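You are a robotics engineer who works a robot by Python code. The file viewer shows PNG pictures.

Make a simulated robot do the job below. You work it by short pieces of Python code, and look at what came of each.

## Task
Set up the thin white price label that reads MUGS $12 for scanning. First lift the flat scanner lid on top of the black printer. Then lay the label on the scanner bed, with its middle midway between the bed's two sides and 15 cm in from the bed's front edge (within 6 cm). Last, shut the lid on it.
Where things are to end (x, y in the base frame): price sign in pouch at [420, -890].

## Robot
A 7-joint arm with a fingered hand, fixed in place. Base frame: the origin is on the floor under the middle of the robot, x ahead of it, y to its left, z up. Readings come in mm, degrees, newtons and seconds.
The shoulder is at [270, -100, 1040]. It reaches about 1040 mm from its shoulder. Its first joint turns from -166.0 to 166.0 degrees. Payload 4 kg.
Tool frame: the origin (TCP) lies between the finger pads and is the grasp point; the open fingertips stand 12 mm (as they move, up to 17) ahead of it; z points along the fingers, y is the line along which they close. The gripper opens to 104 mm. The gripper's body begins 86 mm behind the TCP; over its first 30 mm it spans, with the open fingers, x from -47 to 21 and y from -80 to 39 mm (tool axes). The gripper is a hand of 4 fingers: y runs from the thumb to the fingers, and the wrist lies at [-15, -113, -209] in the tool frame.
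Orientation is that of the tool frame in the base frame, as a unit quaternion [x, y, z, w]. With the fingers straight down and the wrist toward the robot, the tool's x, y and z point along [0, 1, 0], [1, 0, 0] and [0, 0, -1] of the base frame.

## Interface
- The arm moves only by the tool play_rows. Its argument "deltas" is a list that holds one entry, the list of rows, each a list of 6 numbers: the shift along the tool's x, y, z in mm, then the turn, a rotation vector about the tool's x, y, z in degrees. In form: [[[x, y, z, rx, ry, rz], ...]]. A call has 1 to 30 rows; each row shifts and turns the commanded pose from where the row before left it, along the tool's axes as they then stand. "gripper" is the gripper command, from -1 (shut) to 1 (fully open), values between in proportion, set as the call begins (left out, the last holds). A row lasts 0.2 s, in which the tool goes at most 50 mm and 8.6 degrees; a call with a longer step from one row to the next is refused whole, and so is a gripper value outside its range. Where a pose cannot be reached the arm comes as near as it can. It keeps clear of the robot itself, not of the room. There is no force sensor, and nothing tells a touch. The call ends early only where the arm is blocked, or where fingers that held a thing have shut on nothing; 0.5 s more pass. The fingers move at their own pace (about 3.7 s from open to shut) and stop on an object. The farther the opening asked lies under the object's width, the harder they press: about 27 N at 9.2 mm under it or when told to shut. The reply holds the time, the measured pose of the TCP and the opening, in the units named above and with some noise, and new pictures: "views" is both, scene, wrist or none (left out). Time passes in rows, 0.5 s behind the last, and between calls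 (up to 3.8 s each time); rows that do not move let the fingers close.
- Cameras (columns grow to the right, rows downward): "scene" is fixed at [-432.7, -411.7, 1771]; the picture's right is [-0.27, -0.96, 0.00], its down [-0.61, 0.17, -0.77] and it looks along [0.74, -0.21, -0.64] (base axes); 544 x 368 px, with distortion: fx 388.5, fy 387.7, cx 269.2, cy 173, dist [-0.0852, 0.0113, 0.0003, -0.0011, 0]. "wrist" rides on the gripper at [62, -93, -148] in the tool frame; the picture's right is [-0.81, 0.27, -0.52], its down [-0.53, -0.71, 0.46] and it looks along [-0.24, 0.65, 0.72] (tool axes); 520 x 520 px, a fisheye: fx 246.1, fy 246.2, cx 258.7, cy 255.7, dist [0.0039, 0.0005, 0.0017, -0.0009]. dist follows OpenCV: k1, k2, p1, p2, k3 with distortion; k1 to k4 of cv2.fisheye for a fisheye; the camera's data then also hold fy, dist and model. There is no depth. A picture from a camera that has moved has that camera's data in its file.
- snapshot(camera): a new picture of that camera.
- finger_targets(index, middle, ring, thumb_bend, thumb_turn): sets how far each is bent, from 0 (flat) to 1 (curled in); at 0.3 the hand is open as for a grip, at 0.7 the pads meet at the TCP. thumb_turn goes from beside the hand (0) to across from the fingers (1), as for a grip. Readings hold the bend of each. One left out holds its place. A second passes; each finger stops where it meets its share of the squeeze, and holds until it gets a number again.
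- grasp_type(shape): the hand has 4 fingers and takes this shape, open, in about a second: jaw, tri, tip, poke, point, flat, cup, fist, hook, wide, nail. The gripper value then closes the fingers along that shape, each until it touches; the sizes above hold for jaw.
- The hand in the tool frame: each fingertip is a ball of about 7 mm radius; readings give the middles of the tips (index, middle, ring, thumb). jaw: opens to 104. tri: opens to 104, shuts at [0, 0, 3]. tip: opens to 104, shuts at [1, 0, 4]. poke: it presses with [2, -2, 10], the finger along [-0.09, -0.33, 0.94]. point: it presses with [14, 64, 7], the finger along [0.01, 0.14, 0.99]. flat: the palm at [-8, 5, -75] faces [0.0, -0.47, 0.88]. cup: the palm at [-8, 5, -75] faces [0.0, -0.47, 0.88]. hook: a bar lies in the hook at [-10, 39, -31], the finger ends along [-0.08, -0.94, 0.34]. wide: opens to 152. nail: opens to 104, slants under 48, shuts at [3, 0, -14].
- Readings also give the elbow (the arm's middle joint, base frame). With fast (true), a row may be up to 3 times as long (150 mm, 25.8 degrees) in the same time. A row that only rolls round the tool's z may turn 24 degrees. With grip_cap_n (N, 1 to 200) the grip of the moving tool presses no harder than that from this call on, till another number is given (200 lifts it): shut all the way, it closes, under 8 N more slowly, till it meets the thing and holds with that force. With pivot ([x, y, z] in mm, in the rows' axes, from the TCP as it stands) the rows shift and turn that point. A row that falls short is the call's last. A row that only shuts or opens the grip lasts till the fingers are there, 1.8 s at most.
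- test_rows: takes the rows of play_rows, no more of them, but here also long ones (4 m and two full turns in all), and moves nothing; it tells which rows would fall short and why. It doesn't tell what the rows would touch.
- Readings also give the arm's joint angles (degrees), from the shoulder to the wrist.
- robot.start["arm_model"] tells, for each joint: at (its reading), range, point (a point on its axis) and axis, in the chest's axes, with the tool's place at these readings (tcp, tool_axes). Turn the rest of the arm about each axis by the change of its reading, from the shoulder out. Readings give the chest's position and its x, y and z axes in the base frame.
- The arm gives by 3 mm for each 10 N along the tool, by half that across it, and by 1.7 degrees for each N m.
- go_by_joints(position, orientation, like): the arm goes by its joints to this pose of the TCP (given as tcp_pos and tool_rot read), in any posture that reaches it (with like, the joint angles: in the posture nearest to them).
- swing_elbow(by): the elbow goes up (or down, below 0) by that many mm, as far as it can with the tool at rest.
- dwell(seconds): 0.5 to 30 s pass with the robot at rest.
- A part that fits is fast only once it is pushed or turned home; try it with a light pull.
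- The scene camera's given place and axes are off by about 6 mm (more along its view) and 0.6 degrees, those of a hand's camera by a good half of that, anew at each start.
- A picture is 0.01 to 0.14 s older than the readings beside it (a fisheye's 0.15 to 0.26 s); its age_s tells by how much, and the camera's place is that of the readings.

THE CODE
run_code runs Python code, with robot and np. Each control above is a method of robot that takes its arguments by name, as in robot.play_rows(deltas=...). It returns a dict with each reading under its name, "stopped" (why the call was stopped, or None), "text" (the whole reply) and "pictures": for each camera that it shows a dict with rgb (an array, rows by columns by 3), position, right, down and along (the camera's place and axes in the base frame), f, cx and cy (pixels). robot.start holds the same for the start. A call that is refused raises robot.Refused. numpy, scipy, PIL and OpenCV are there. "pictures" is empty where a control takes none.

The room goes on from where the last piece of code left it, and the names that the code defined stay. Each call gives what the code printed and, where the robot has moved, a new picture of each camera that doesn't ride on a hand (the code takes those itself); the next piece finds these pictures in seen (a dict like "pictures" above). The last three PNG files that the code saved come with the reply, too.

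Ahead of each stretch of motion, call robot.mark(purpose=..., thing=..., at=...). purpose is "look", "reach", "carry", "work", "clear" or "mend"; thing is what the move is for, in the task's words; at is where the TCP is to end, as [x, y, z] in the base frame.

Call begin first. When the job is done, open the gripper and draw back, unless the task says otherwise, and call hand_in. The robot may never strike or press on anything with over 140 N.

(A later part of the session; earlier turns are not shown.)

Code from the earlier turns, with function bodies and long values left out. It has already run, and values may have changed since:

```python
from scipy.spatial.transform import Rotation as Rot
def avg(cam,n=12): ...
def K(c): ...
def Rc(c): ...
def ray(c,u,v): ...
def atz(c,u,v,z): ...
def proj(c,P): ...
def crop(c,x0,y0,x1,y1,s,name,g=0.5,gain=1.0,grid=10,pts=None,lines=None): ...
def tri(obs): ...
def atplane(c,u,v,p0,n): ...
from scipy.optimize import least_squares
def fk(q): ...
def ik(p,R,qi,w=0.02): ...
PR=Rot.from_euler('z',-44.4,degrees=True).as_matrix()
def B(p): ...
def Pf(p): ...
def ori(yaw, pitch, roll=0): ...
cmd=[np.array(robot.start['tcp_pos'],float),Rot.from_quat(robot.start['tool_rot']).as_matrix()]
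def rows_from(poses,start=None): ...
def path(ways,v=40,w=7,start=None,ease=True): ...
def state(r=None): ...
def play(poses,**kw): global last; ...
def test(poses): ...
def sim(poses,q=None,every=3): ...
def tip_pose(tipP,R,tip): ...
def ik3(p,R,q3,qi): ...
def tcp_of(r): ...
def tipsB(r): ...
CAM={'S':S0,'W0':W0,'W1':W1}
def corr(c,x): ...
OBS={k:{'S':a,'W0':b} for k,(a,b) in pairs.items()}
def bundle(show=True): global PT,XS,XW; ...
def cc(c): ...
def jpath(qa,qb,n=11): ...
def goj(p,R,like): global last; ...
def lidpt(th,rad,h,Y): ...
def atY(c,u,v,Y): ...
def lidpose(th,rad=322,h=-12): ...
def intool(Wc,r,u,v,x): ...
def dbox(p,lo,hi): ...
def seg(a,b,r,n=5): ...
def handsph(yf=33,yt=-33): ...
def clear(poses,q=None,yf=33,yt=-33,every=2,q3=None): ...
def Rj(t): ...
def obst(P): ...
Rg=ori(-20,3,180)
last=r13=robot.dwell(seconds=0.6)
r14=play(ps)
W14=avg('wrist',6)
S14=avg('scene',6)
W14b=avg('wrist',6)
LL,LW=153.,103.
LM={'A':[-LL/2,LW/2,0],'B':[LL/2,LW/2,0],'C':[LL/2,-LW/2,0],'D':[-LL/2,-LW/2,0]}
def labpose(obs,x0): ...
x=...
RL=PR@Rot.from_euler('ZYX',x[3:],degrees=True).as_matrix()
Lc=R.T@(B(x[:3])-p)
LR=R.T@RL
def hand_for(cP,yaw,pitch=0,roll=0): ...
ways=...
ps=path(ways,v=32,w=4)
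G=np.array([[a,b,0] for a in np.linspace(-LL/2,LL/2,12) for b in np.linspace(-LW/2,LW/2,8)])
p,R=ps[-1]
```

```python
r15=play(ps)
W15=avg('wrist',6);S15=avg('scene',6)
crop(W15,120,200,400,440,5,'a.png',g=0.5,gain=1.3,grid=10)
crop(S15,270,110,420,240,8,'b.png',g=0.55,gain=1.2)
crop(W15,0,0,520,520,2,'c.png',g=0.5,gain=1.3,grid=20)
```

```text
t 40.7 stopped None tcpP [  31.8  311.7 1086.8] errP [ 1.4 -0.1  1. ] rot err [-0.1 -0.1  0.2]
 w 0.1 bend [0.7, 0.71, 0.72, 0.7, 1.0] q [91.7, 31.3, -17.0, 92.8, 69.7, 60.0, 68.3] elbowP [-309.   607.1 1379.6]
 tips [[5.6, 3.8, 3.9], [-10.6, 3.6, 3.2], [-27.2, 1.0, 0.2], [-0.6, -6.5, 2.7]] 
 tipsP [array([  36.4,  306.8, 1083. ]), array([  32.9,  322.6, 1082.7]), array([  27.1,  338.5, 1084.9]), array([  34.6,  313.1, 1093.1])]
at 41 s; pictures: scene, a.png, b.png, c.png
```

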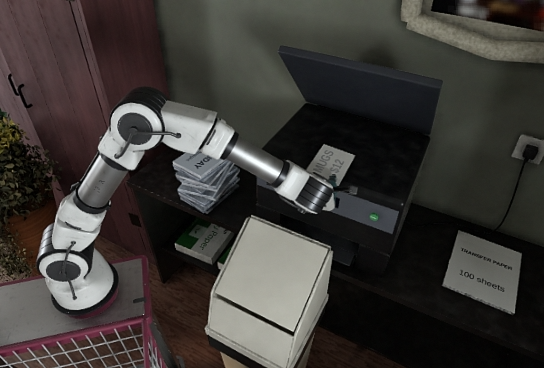

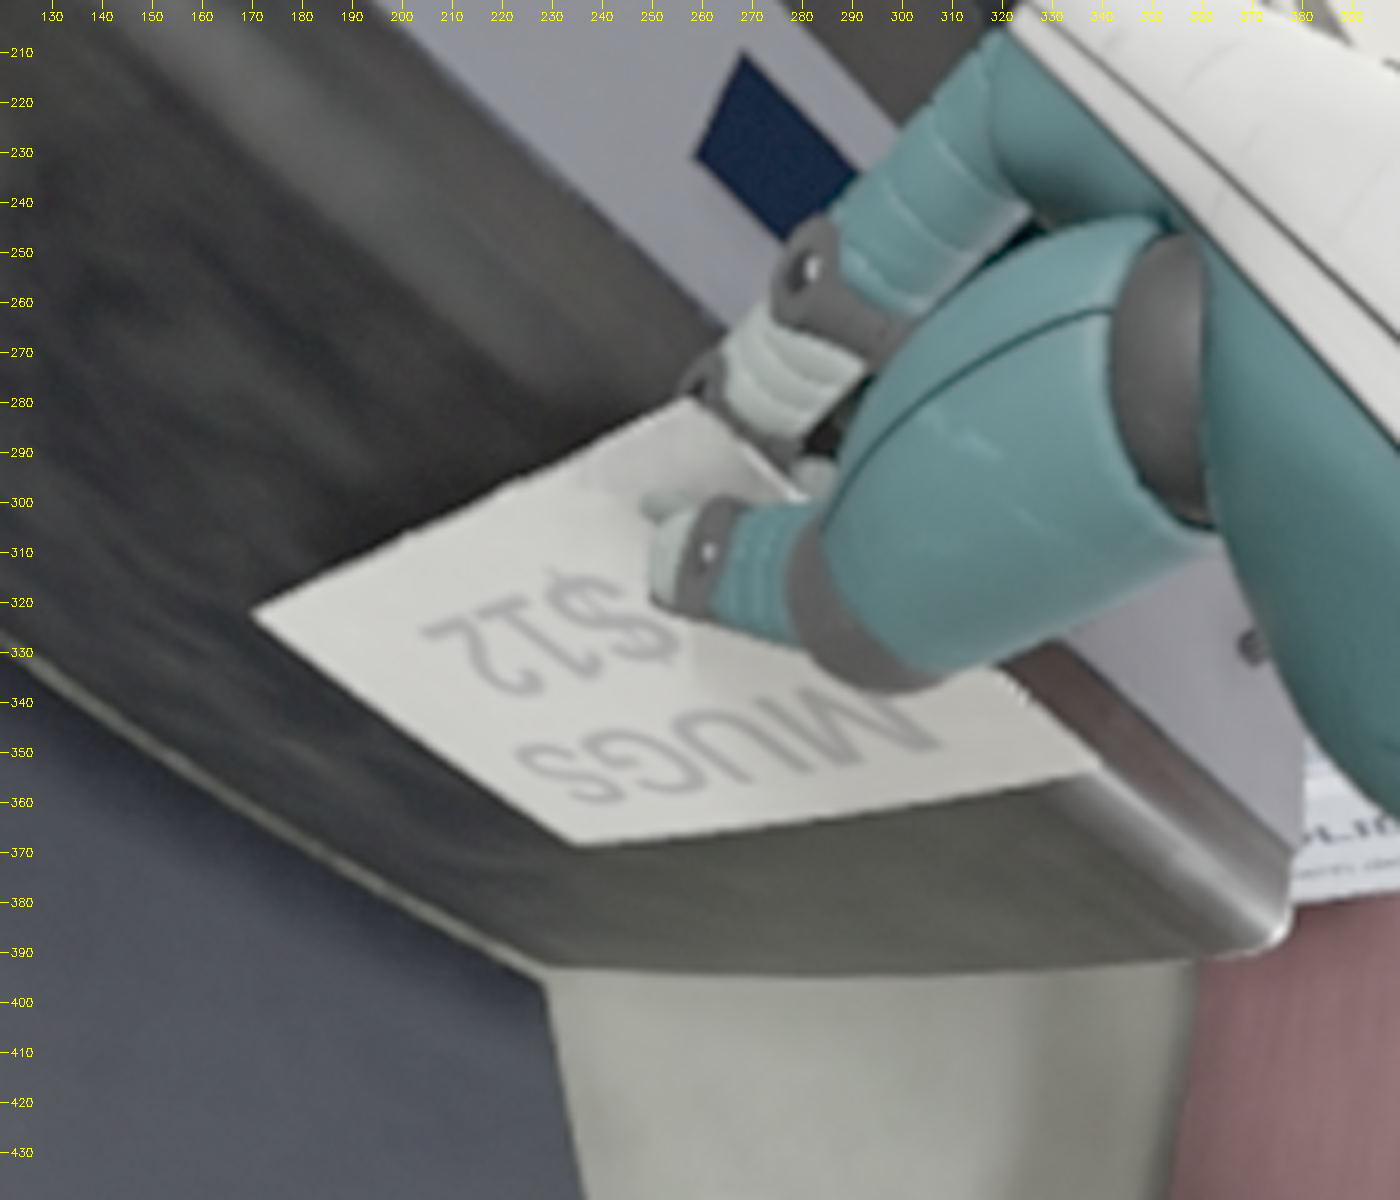

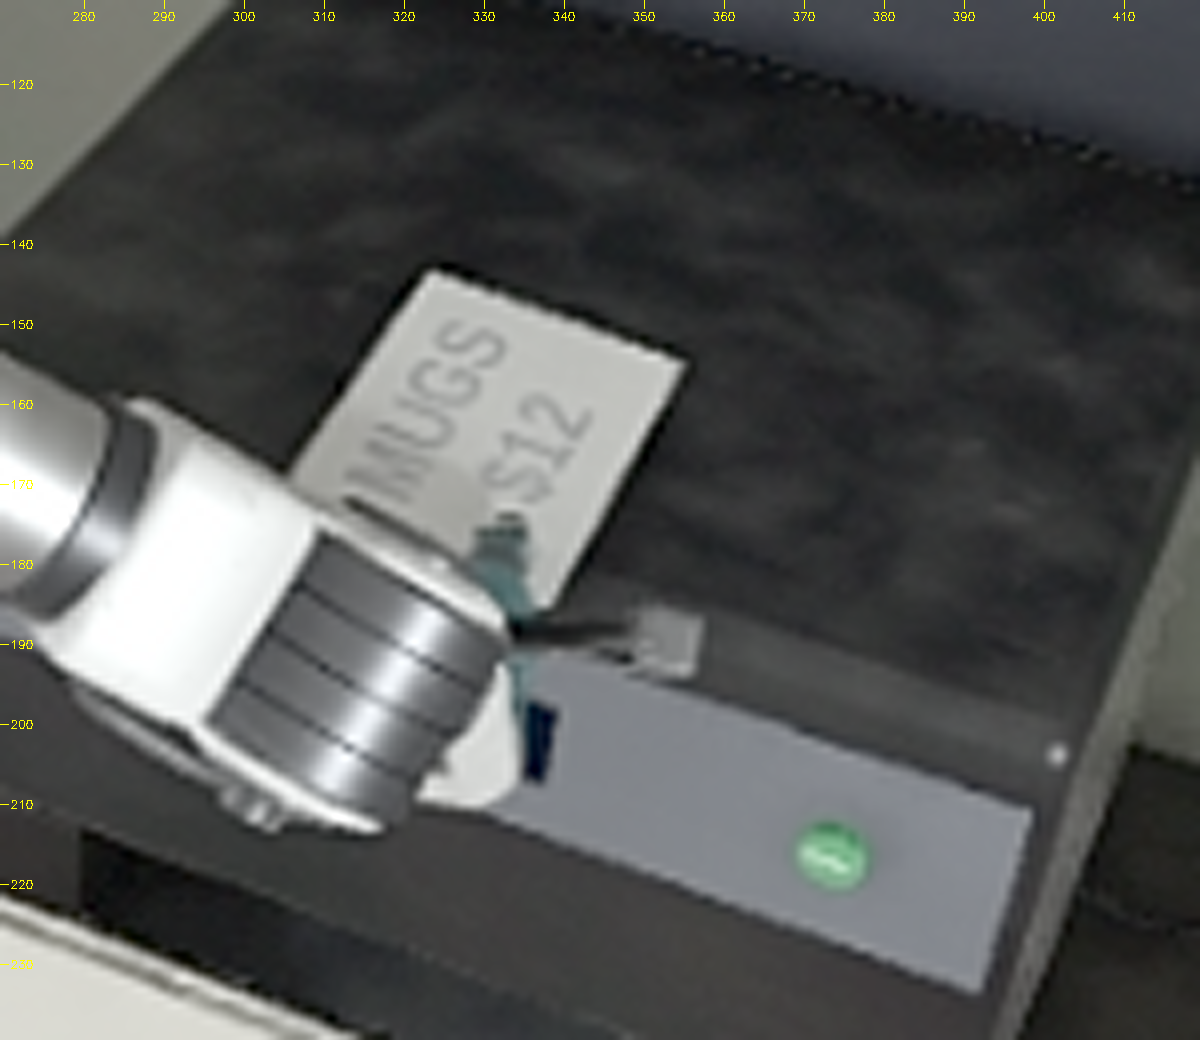

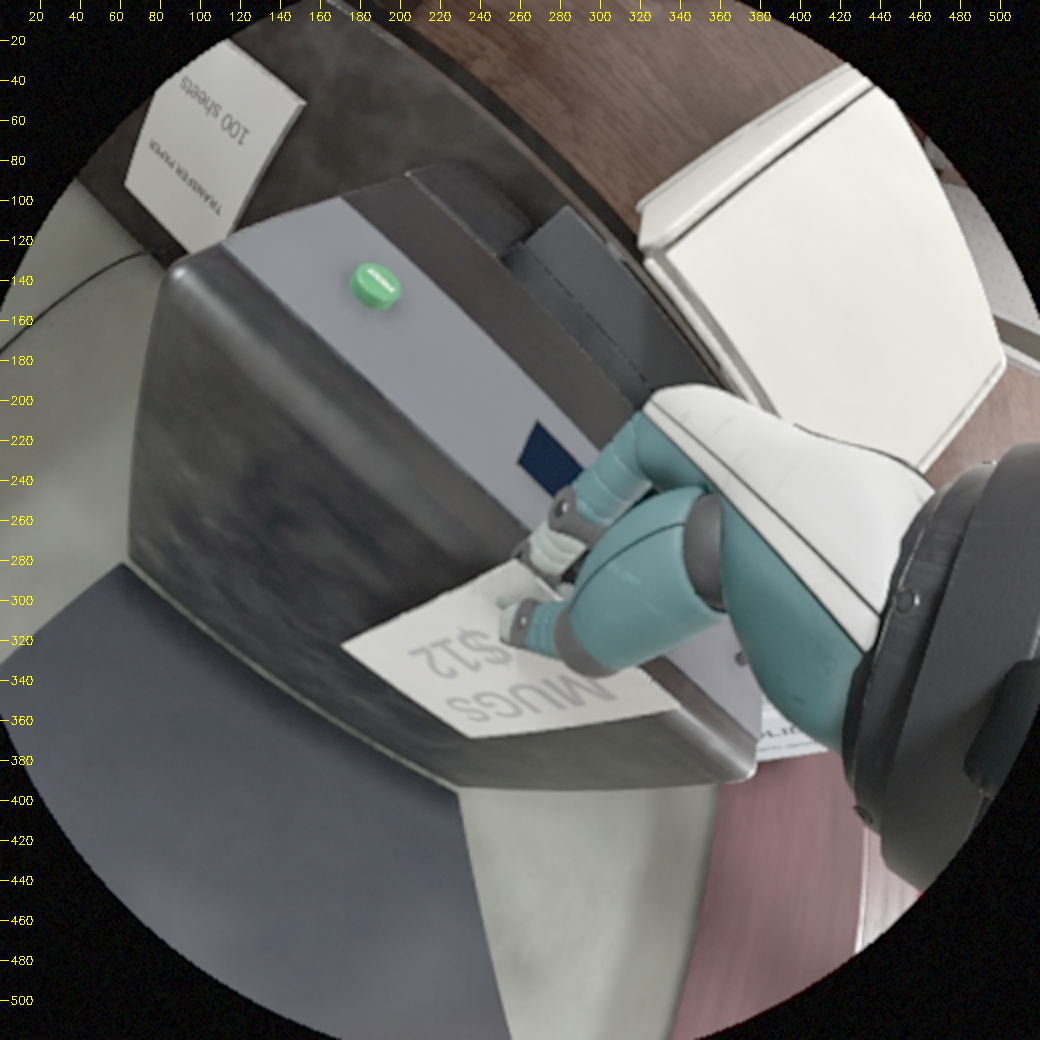

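```python
for k,uv in {'dTR':(258.2,230.8),'dBR':(268.2,209.5),'panBR':(170,97.5),'panTR':(109,120)}.items():
    print(k,proj(cc(W15),PT[k])[0],uv);OBS[k]['W15']=uv
CAM['W15']=W15
OBS['l6c']['W15']=(228.7,396.7)
OBS['l6d']={'S':(429.3,134),'W6':(274,486),'W15':(60.5,281)}
bundle(False)
for k in ('dTR','dBR','panBR','panTR','panTL','lidFLbot','lidFRbot','lidFLtop','lidFRtop','l6a','l6b','l6c','l6d'): print(k,Pf(PT[k]))
x=labpose([(W15,'A',(340.5,353.8)),(W15,'B',(234.5,369)),(W15,'C',(169.5,322)),(W15,'D',(257,278.6)),(S15,'B',(323.5,143)),(S15,'C',(355.7,154.7))],[93,341,1088,0,0,0])
print('goal',Pf([420,-890,0]))
print('bed left edge',[atY(W15,*p,562) for p in [(260,394.3),(300,394.8),(350,392.3)]],'right',[atY(W15,*p,121) for p in [(63,260),(66,210),(76,160)]])
```

```text
dTR [257.1 229.9] (258.2, 230.8)
dBR [267.6 208.7] (268.2, 209.5)
panBR [168.4  96.2] (170, 97.5)
panTR [108.4 119. ] (109, 120)
XS [-0.33, -1.68, 1.33, -0.04, -0.34, -0.33] XW [-4.02, -0.42, 3.32, 0.04, 0.16, 0.13] cost 44.92502736026279
dTR [  47.5  290.5 1014.6]
dBR [ 47.6 290.6 976.7]
panBR [ 46.9 124.7 949.4]
panTR [  46.7  124.6 1041.4]
panTL [  54.1  564.6 1040.5]
lidFLbot [  62.   567.  1073.6]
lidFRbot [  55.4  120.2 1074.1]
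lidFLtop [  60.9  566.6 1097.3]
lidFRtop [  55.4  120.2 1096.3]
l6a [ 202.8  565.4 1357.2]
l6b [ 193.4  567.  1341.4]
l6c [ 410.7  562.4 1076.3]
l6d [ 408.2  119.2 1075.9]
label [  94.2  343.8 1090.8    0.8   -0.     3.3] rms 0.19
goal [186.9 340.4   0. ]
bed left edge [array([ 304.2,  562. , 1067.5]), array([ 198.6,  562. , 1069. ]), array([  99. ,  562. , 1070.5])] right [array([ 310.5,  121. , 1069.7]), array([ 163.1,  121. , 1069.8]), array([  84.2,  121. , 1066.7])]
at 41 s; pictures: none, as the robot has not moved
```

```python
p,R=tcp_of(r15);RL=PR@Rot.from_euler('ZYX',x[3:],degrees=True).as_matrix()
Lc=cmd[1].T@(B(x[:3])-cmd[0]);LR=cmd[1].T@RL
ps=[hand_for([94.2-1.7*t,343.8-0.8*t,1090.8-19.3*t],0.8-1.3*min(1,1.5*t),0,3.3*max(0,1-1.5*t)) for t in (.15,.42,.68,.88,1)]
r16=play(ps)
W16=avg('wrist',6);S16=avg('scene',6)
crop(W16,120,200,400,440,5,'a.png',g=0.5,gain=1.3,grid=10)
```

```text
t 42.2 stopped None tcpP [  28.7  311.9 1067.9] errP [ 0.7 -0.3 -0.4] rot err [ 0.1  0.1 -0.2]
 w 0.1 bend [0.7, 0.71, 0.71, 0.7, 1.0] q [91.5, 31.2, -16.5, 96.4, 72.9, 55.2, 62.2] elbowP [-310.1  609.3 1382.7]
 tips [[5.2, 2.6, 4.2], [-10.6, 3.6, 3.2], [-27.2, 1.0, 0.2], [0.6, -8.4, 3.1]] 
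 tipsP [array([  33.5,  307.2, 1065.6]), array([  30. ,  322.4, 1063.1]), array([  24.6,  338.6, 1064.3]), array([  32.2,  312.6, 1076.1])]
at 42 s; pictures: scene, a.png
```

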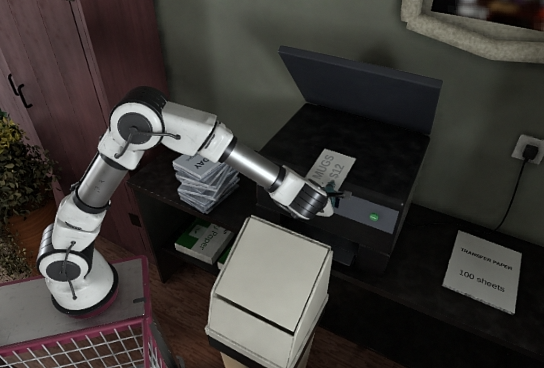

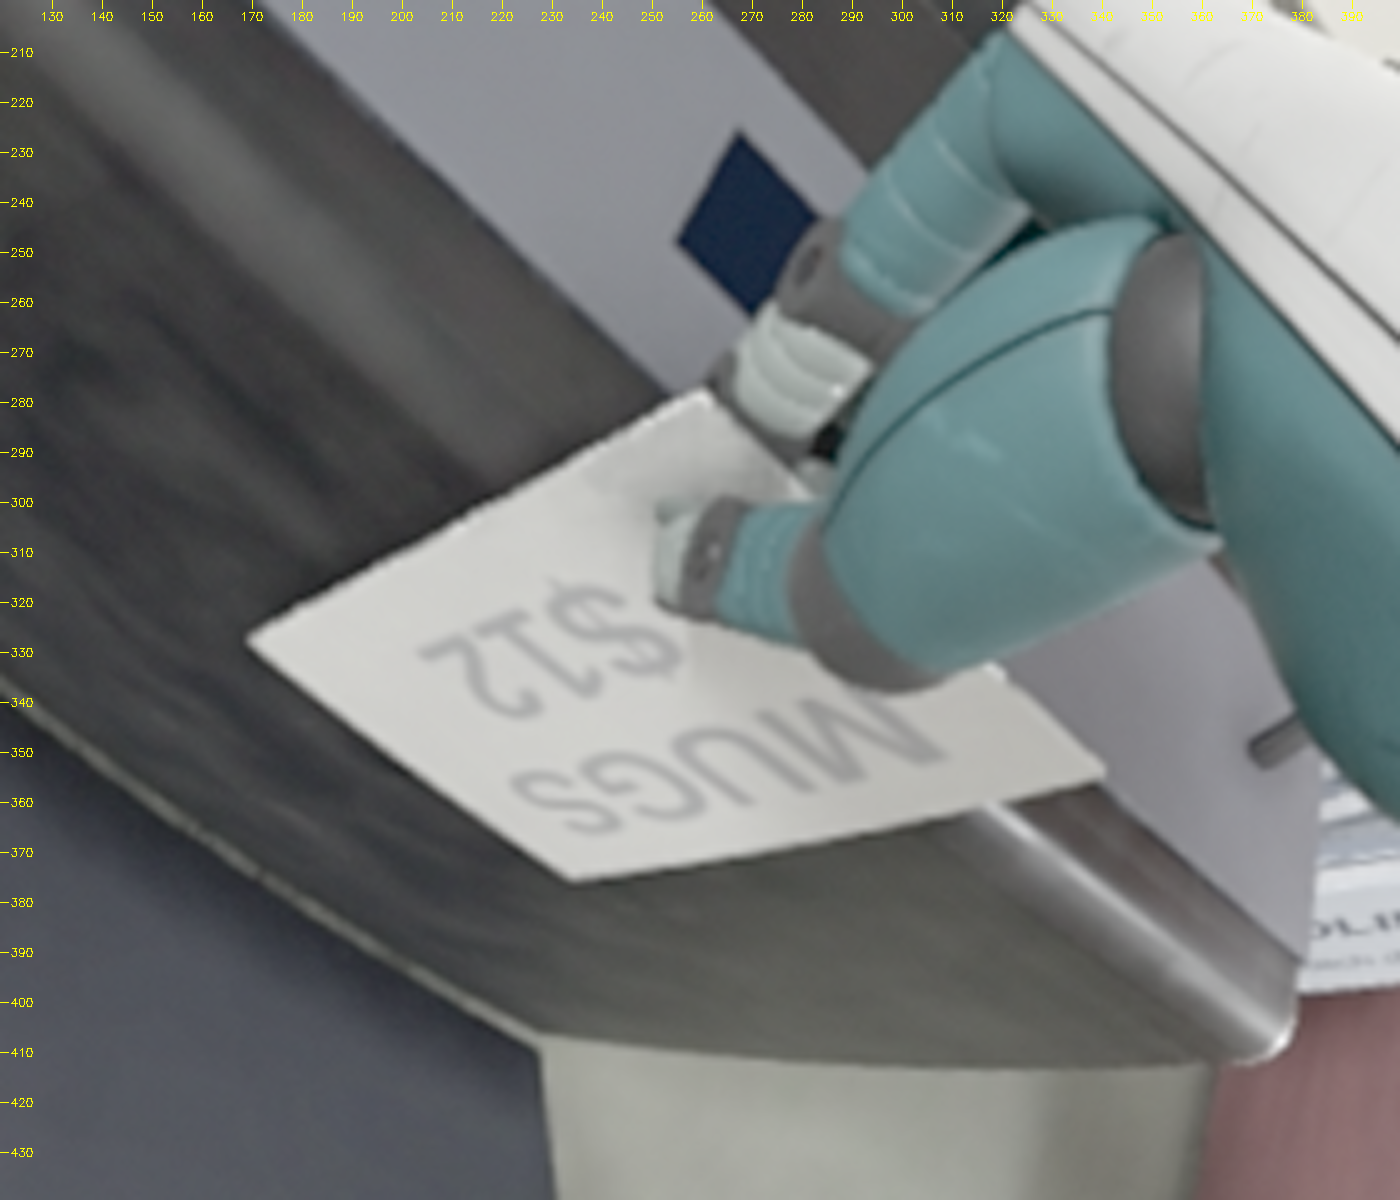

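```python
x=labpose([(W16,'A',(341.3,354.3)),(W16,'B',(234,376.2)),(W16,'C',(168.5,327.7)),(W16,'D',(260,277))],[93,341,1071,0,0,0])
assert x[0]>88
Rs=ori(0,55,180);THW=np.array([0,-83,-13.])
pe=tip_pose([52,343,1092],Rs,THW)
ps=[tuple(cmd)]*3+path([(B([22,320,1060]),ori(7,18,180)),(B([8,333,1048]),ori(3,38,180)),pe],v=8,w=5)
ps=[(p.copy(),R.copy()) for p,R in ps]
for i,(p,R) in enumerate(ps):
    h=min(59,6+14*0.2*(i+1))
    print(i,'thumb',Pf(p+R@[0,-h,3]),'index',Pf(p+R@[6,h,4]),'mcp',Pf(p+R@[8,24,-72]),'thenar',Pf(p+R@[4,-25,-70]))
qq=clear(ps[-1:]+[tip_pose([160,343,1077],Rs,THW)],yf=80,yt=-80,every=1);test(ps)
```

```text
label [  91.9  343.4 1071.5   -0.1   -3.9    1.6] rms 0.09
0 thumb [  31.3  313.5 1076.9] index [  32.5  306.  1059.9] mcp [ -42.9  291.1 1049.5] thenar [ -39.4  300.3 1097.7]
1 thumb [  31.5  313.8 1079.7] index [  32.3  305.7 1057.1] mcp [ -42.9  291.1 1049.5] thenar [ -39.4  300.3 1097.7]
2 thumb [  31.6  314.1 1082.5] index [  32.2  305.4 1054.4] mcp [ -42.9  291.1 1049.5] thenar [ -39.4  300.3 1097.7]
3 thumb [  31.7  315.  1084.3] index [  31.1  306.  1050.6] mcp [ -44.   292.3 1050.6] thenar [ -39.   301.2 1098.7]
4 thumb [  32.   316.5 1085.1] index [  28.7  307.5 1045.8] mcp [ -46.1  294.7 1052.7] thenar [ -38.3  303.  1100.5]
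5 thumb [  32.4  318.7 1084.8] index [  24.5  310.  1040.3] mcp [ -49.   298.3 1055.7] thenar [ -37.3  305.6 1102.9]
6 thumb [  32.8  320.9 1084.2] index [  19.6  312.9 1035. ] mcp [ -51.8  302.  1058.8] thenar [ -36.2  308.3 1105. ]
7 thumb [  33.2  323.6 1083.2] index [  13.9  315.6 1030. ] mcp [ -54.5  306.  1062.2] thenar [ -35.   312.1 1107. ]
8 thumb [  33.4  326.7 1081.9] index [   7.3  318.4 1025.5] mcp [ -57.1  310.3 1065.8] thenar [ -34.   316.4 1108.8]
9 thumb [  33.6  330.  1080. ] index [  -0.2  321.5 1021.3] mcp [ -59.7  314.8 1069.1] thenar [ -33.1  320.8 1110.1]
10 thumb [  33.7  333.  1077.6] index [  -8.1  324.6 1017.3] mcp [ -62.   319.3 1072.2] thenar [ -32.   325.  1110.7]
11 thumb [  33.8  335.8 1074.3] index [ -16.6  327.6 1013.5] mcp [ -64.   323.4 1074.7] thenar [ -30.9  328.9 1110.6]
12 thumb [  33.7  338.3 1070.1] index [ -25.6  330.7 1009.7] mcp [ -65.9  327.3 1076.7] thenar [ -29.8  332.3 1109.7]
13 thumb [  33.3  340.7 1065.1] index [ -35.2  333.7 1006.2] mcp [ -67.7  331.1 1078.1] thenar [ -29.   335.7 1108. ]
14 thumb [  33.6  342.3 1061.6] index [ -42.8  335.9 1003.4] mcp [ -68.9  333.7 1078.7] thenar [ -28.4  337.9 1106.4]
15 thumb [  34.8  343.  1060.4] index [ -47.9  337.  1001.3] mcp [ -69.5  335.  1079. ] thenar [ -28.2  339.  1105.4]
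0 e0.0 [ 60.  40. -49.  80.  29.  74. 113.] [  -9.  343. 1034.]  hand:printer -1,bin 74 arm:printer 150,lid 167
1 e0.0 [ 63.  52. -46.  59.  33.  82. 123.] [  99.  343. 1019.]  hand:printer -16,bin 76 arm:lid 78,printer 120
every row is in reach
fingertips at the last pose, as now bent (base frame): [[278.0, -755.0, 1029.0], [288.0, -743.0, 1029.0], [300.0, -731.0, 1033.0], [288.0, -757.0, 1036.0]]
at 42 s; pictures: scene
```

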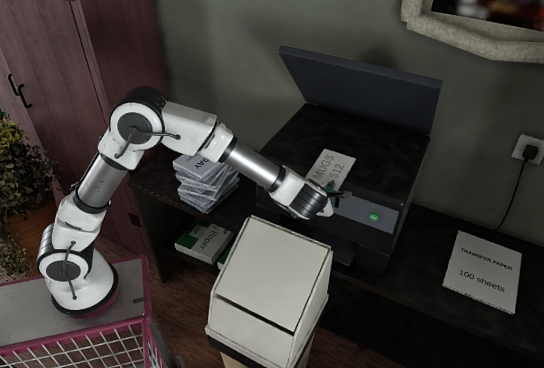

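```python
robot.mark(purpose='clear',thing='price label',at=cmd[0].round().tolist())
r17=play([(cmd[0]+[0,0,1.0],cmd[1])],gripper=-0.7)
last=r18=robot.grasp_type(shape='wide');state()
W18=avg('wrist',6);S18=avg('scene',6)
crop(W18,120,170,400,460,4,'a.png',g=0.5,gain=1.3,grid=10)
crop(S18,270,110,420,240,8,'b.png',g=0.55,gain=1.2)
```

```text
t 42.9 stopped None tcpP [  27.8  311.6 1067.8] errP [-0.2 -0.6 -1.5] rot err [-0.   0.   0.1]
 w 4.0 bend [0.69, 0.7, 0.71, 0.67, 1.0] q [91.5, 31.1, -16.6, 96.3, 72.7, 55.4, 62.5] elbowP [-310.1  609.3 1382.7]
 tips [[6.2, 7.9, 3.9], [-10.1, 7.0, 3.1], [-26.6, 4.8, -0.5], [0.3, -12.6, 4.1]] 
 tipsP [array([  32.3,  305.3, 1060.3]), array([  29. ,  321.3, 1059.7]), array([  23. ,  337.2, 1060.6]), array([  32.5,  313.2, 1080.1])]
t 43.9 stopped None tcpP [  27.9  311.6 1068. ] errP [-0.1 -0.6 -1.3] rot err [ 0.1 -0.1  0. ]
 w 147.4 bend [0.15, 0.19, 0.16, 0.0, 1.0] q [91.5, 31.1, -16.6, 96.3, 72.7, 55.4, 62.5] elbowP [-310.1  609.3 1382.7]
 tips [[5.1, 81.2, -12.9], [-11.5, 78.1, -9.8], [-27.2, 79.0, -12.7], [-1.1, -81.6, -13.6]] 
 tipsP [array([ 12.4, 296.4, 988.5]), array([ 13. , 313.6, 989.9]), array([  7.6, 328.5, 987.7]), array([  17.8,  318.7, 1149.8])]
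at 44 s; pictures: scene, a.png, b.png
```

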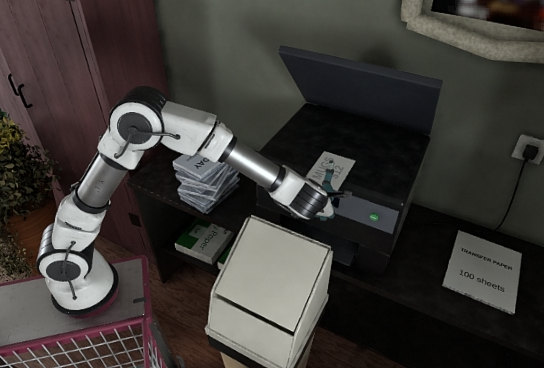

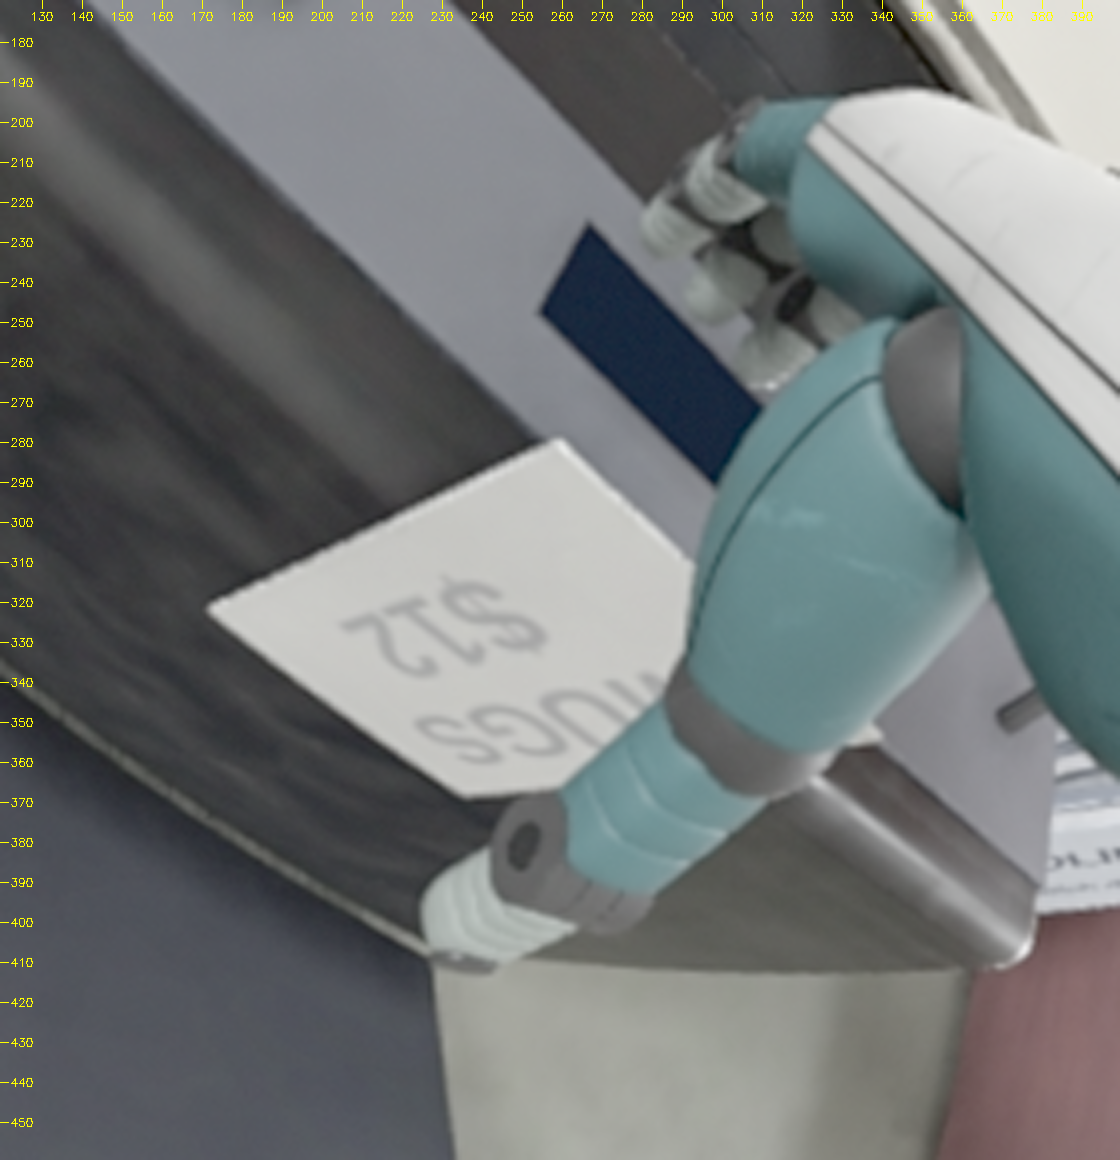

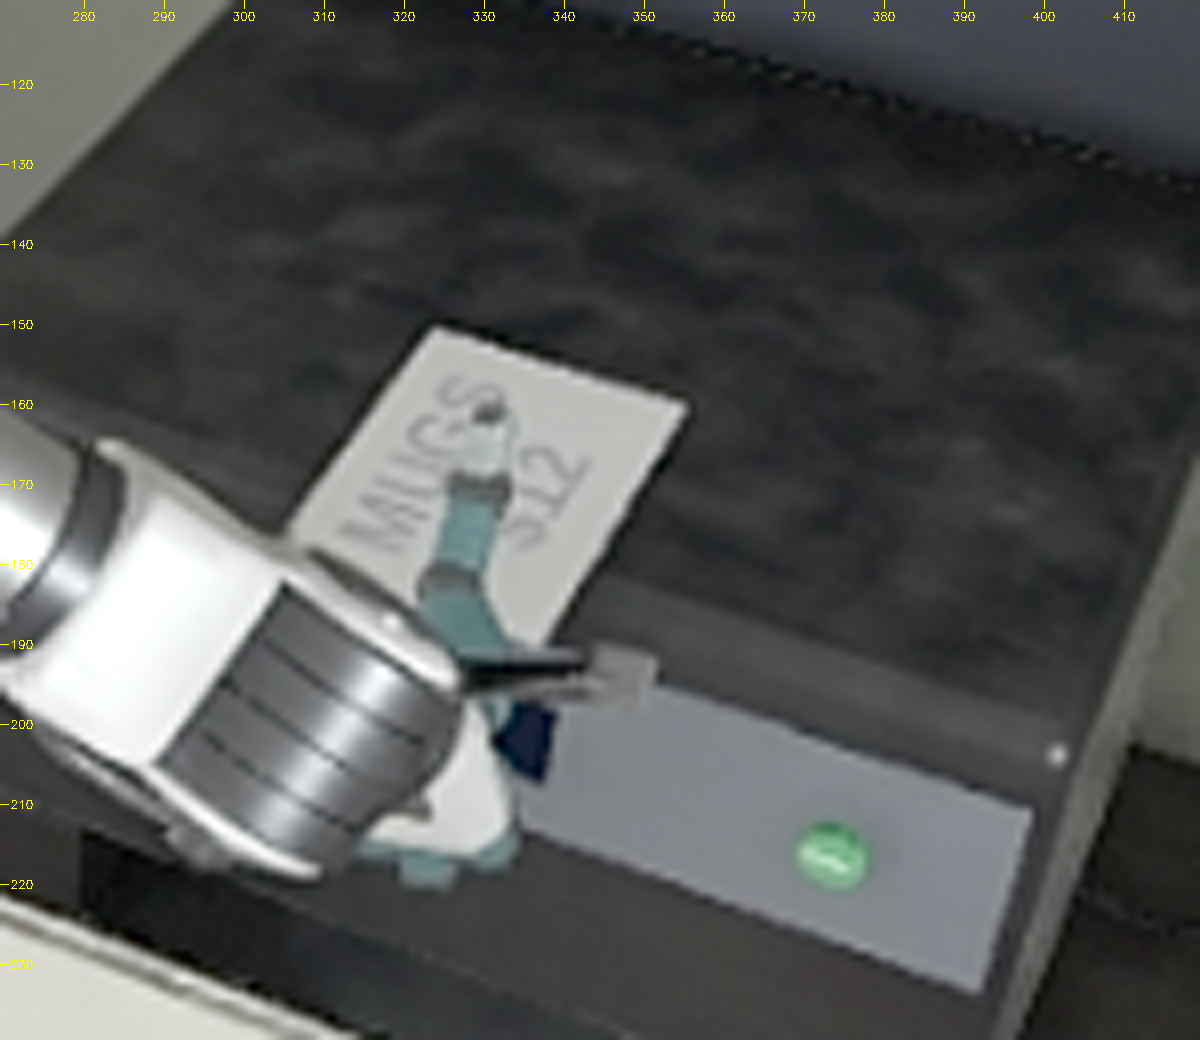

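```python
x=labpose([(W18,'A',(340.3,355)),(W18,'B',(236.3,369.7)),(W18,'C',(170.7,321.5)),(W18,'D',(259.3,278.3)),(S18,'B',(324,150)),(S18,'C',(355.8,160.2))],[93,341,1071,0,0,0])
for nm,uv,xs in [('tip',(234,398),(-1,)),('IP',(262,388),(-1,2)),('MCP',(304,352),(0,4)),('itip',(286,227),(5,)),('iDIP',(295,217),(6,)),('iPIP',(307,205),(6,9)),('iMCP',(335,215),(8,12))]:
    print(nm,[intool(W18,r18,*uv,x_) for x_ in xs])
print('palm-side outline of thumb',[intool(W18,r18,*uv,3) for uv in [(243,378),(262,364),(285,345),(293,320),(298,290),(315,265),(340,250)]])
print('palm-side outline of index',[intool(W18,r18,*uv,7) for uv in [(287,234),(298,225),(308,220),(317,217)]])
```

```text
label [  90.6  344.5 1069.6   -0.5   -0.1    0.9] rms 0.6
tip [array([ -1. , -73.6,  -2.5])]
IP [array([ -1. , -67.3, -30.6]), array([  2. , -68.5, -35.8])]
MCP [array([  0. , -51.8, -59.1]), array([  4. , -54.4, -64.3])]
itip [array([ 5. , 71. , -9.3])]
iDIP [array([  6. ,  71.7, -23.4])]
iPIP [array([  6. ,  73.7, -39. ]), array([  9. ,  65. , -44.4])]
iMCP [array([  8. ,  22.2, -77.3]), array([ 12. ,  13.9, -81.9])]
palm-side outline of thumb [array([  3. , -62.3, -13.9]), array([  3. , -55.2, -30.5]), array([  3. , -47.2, -47.2]), array([  3. , -33.5, -48.8]), array([  3. , -13.6, -46.9]), array([  3. ,  -1.7, -58.5]), array([  3. ,  -2.7, -77.7])]
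palm-side outline of index [array([  7. ,  51.4, -19.9]), array([  7. ,  50.6, -34.3]), array([  7. ,  45.2, -47.2]), array([  7. ,  39. , -57.8])]
at 44 s; pictures: none, as the robot has not moved
```

```python
THW=np.array([-1.1,-81.6,-13.6]);Rs=ori(0,60,180)
robot.mark(purpose='reach',thing='price label',at=tip_pose([64,344,1075],Rs,THW)[0].round().tolist())
ps=path([tip_pose([48,333,1122],ori(5,32,180),THW),tip_pose([63,344,1087],Rs,THW)],v=12,w=6.5)+[tip_pose([64,344,z],Rs,THW) for z in (1081.5,1077.5,1075)]
for p,R in ps: print('thumb',Pf(p+R@THW),'thenar',Pf(p+R@[4,-14,-50]),'mcp',Pf(p+R@[8,22,-68]),'tip',Pf(p+R@[5,81,-12]))
r19=play(ps)
W19=avg('wrist',6);S19=avg('scene',6)
crop(W19,100,170,420,500,4,'a.png',g=0.5,gain=1.3,grid=20)
crop(S19,250,80,420,240,7,'b.png',g=0.55,gain=1.2)
```

```text
thumb [  20.6  320.7 1149.3] thenar [ -20.1  303.8 1086.2] mcp [ -40.3  293.8 1052.6] tip [  9.5 299.  988.4]
thumb [  25.6  323.1 1145.2] thenar [ -20.1  307.1 1085.4] mcp [ -42.8  297.5 1053.4] tip [  2.  302.3 985.6]
thumb [  32.4  326.2 1139.1] thenar [ -19.8  311.6 1084.5] mcp [ -46.1  302.6 1055.1] tip [ -8.9 307.1 982.9]
thumb [  38.8  329.1 1132.6] thenar [ -19.3  315.8 1084. ] mcp [ -48.8  307.6 1057.6] tip [-19.6 311.9 981.7]
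thumb [  44.8  331.6 1125.9] thenar [ -18.5  319.9 1083.8] mcp [ -50.9  312.4 1060.8] tip [-30.  316.7 982.2]
thumb [  50.2  334.3 1119.1] thenar [ -17.6  323.8 1084.1] mcp [ -52.4  317.1 1064.7] tip [-40.1 321.2 984.4]
thumb [  54.8  337.1 1111.7] thenar [ -16.6  327.9 1084.4] mcp [ -53.4  321.7 1068.9] tip [-49.9 325.3 987.7]
thumb [  58.5  339.7 1103.8] thenar [ -15.6  331.7 1084.5] mcp [ -54.   326.2 1073.2] tip [-59.3 329.4 992. ]
thumb [  61.2  341.9 1095.6] thenar [ -14.7  335.3 1084.6] mcp [ -54.2  330.5 1077.6] tip [-68.3 333.6 997.4]
thumb [  62.5  343.3 1089.9] thenar [ -14.   337.7 1084.7] mcp [ -54.1  333.5 1080.7] tip [ -74.2  336.5 1001.9]
thumb [  63.  344. 1087.] thenar [ -13.7  338.9 1084.7] mcp [ -53.9  334.9 1082.3] tip [ -77.   337.9 1004.3]
thumb [  64.   344.  1081.5] thenar [ -12.7  338.9 1079.2] mcp [ -52.9  334.9 1076.8] tip [-76.  337.9 998.8]
thumb [  64.   344.  1077.5] thenar [ -12.7  338.9 1075.2] mcp [ -52.9  334.9 1072.8] tip [-76.  337.9 994.8]
thumb [  64.  344. 1075.] thenar [ -12.7  338.9 1072.7] mcp [ -52.9  334.9 1070.3] tip [-76.  337.9 992.3]
t 47.2 stopped None tcpP [   0.1  343.1 1022.7] errP [-0.1  0.2  0.3] rot err [-0.1 -0.  -0.2]
 w 152.1 bend [0.14, 0.16, 0.13, 0.0, 1.0] q [63.9, 40.5, -41.1, 76.8, 20.3, 75.6, 119.9] elbowP [-203.1  678.  1342.5]
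 tips [[6.0, 81.9, -15.2], [-11.1, 83.3, -13.2], [-27.0, 82.3, -16.9], [0.4, -83.8, -16.0]] 
 tipsP [array([-78.5, 336.8, 995. ]), array([-78.8, 353.9, 992.6]), array([-79.8, 369.8, 996.3]), array([  64.7,  343. , 1078.4])]
at 47 s; pictures: scene, a.png, b.png
```

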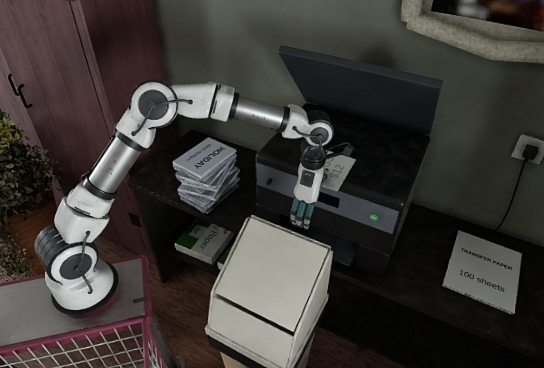

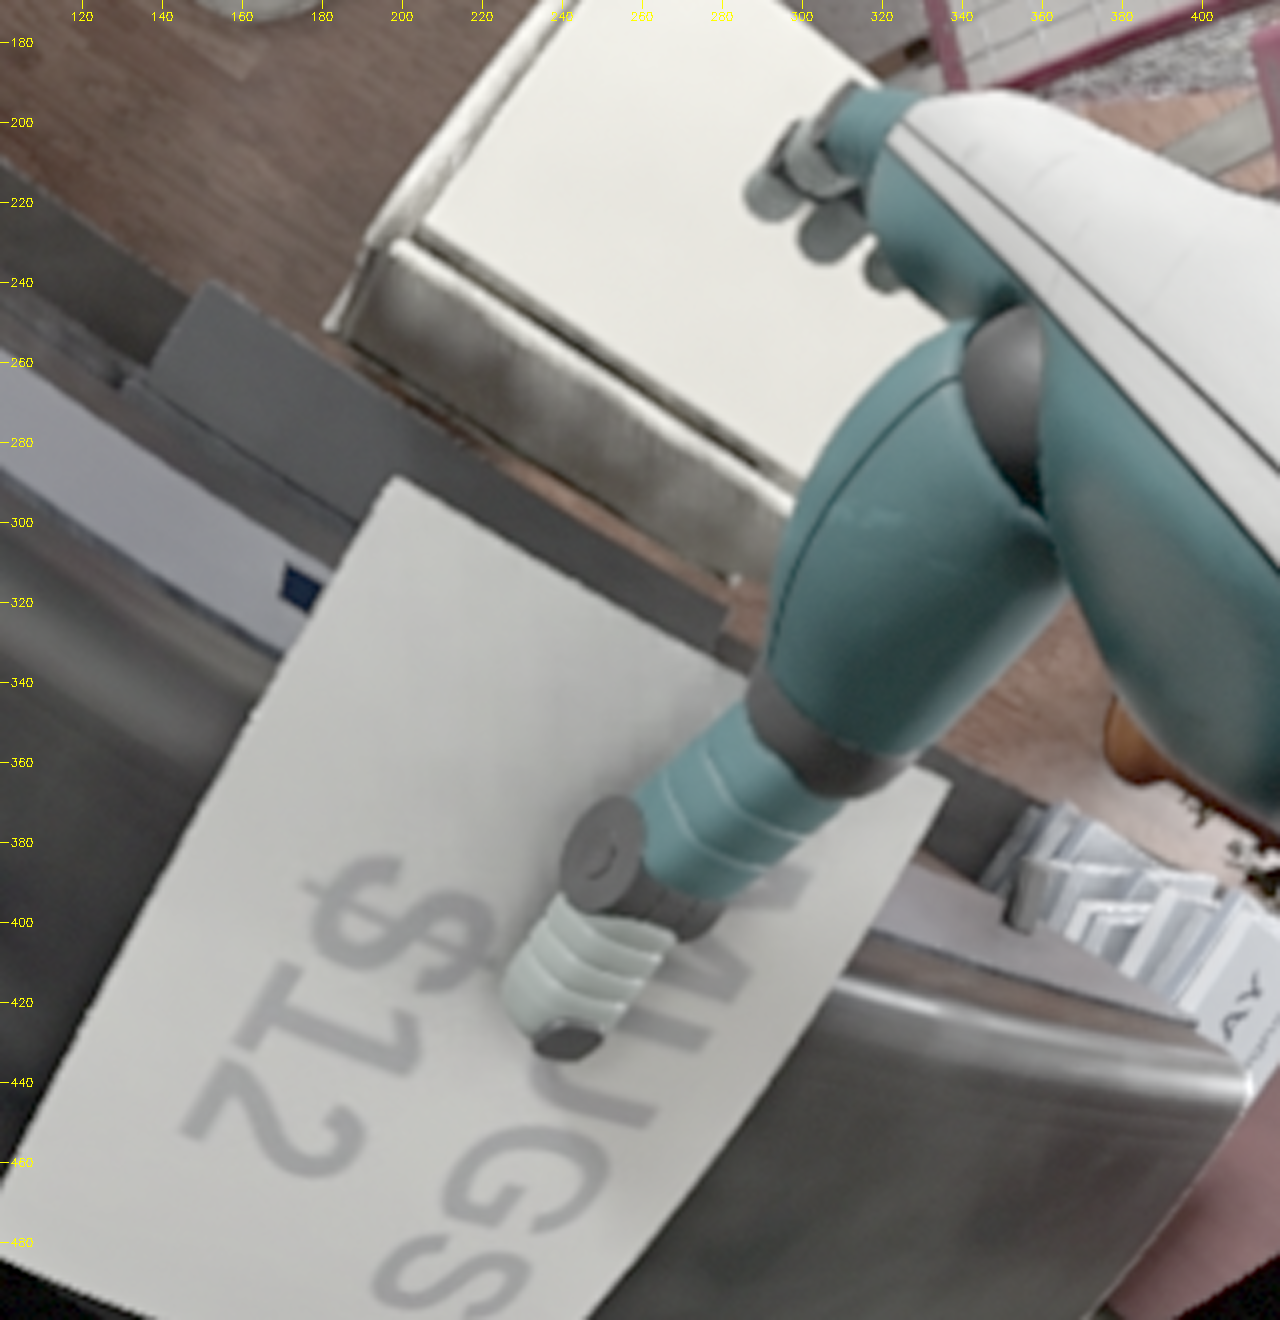

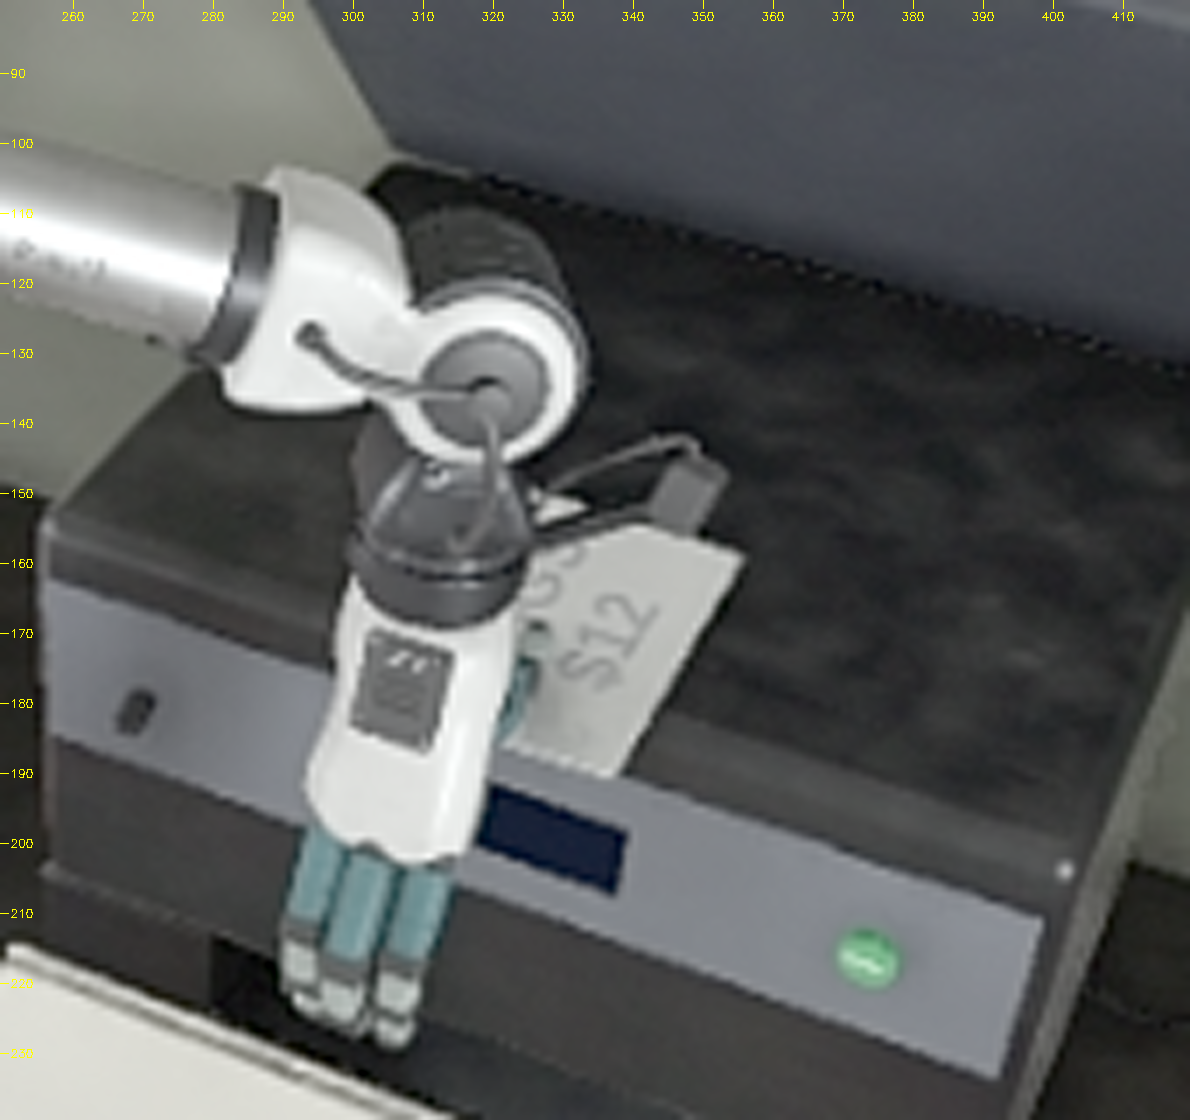

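```python
crop(S19,315,140,365,200,16,'a.png',g=0.8,gain=1.2,grid=5)
crop(S18,315,140,365,200,16,'b.png',g=0.8,gain=1.2,grid=5)
crop(W19,60,260,360,520,4,'c.png',g=0.8,gain=1.3,grid=20)
x=labpose([(W19,'A',(337.7,365.3)),(W19,'D',(198,287.8)),(S19,'D',(337.3,190.6)),(S19,'C',(356.2,159.3))],[93,341,1071,0,0,0])
```

```text
label [  91.   341.7 1070.9   -0.6   -1.3   -1.4] rms 0.1
at 47 s; pictures: a.png, b.png, c.png
```

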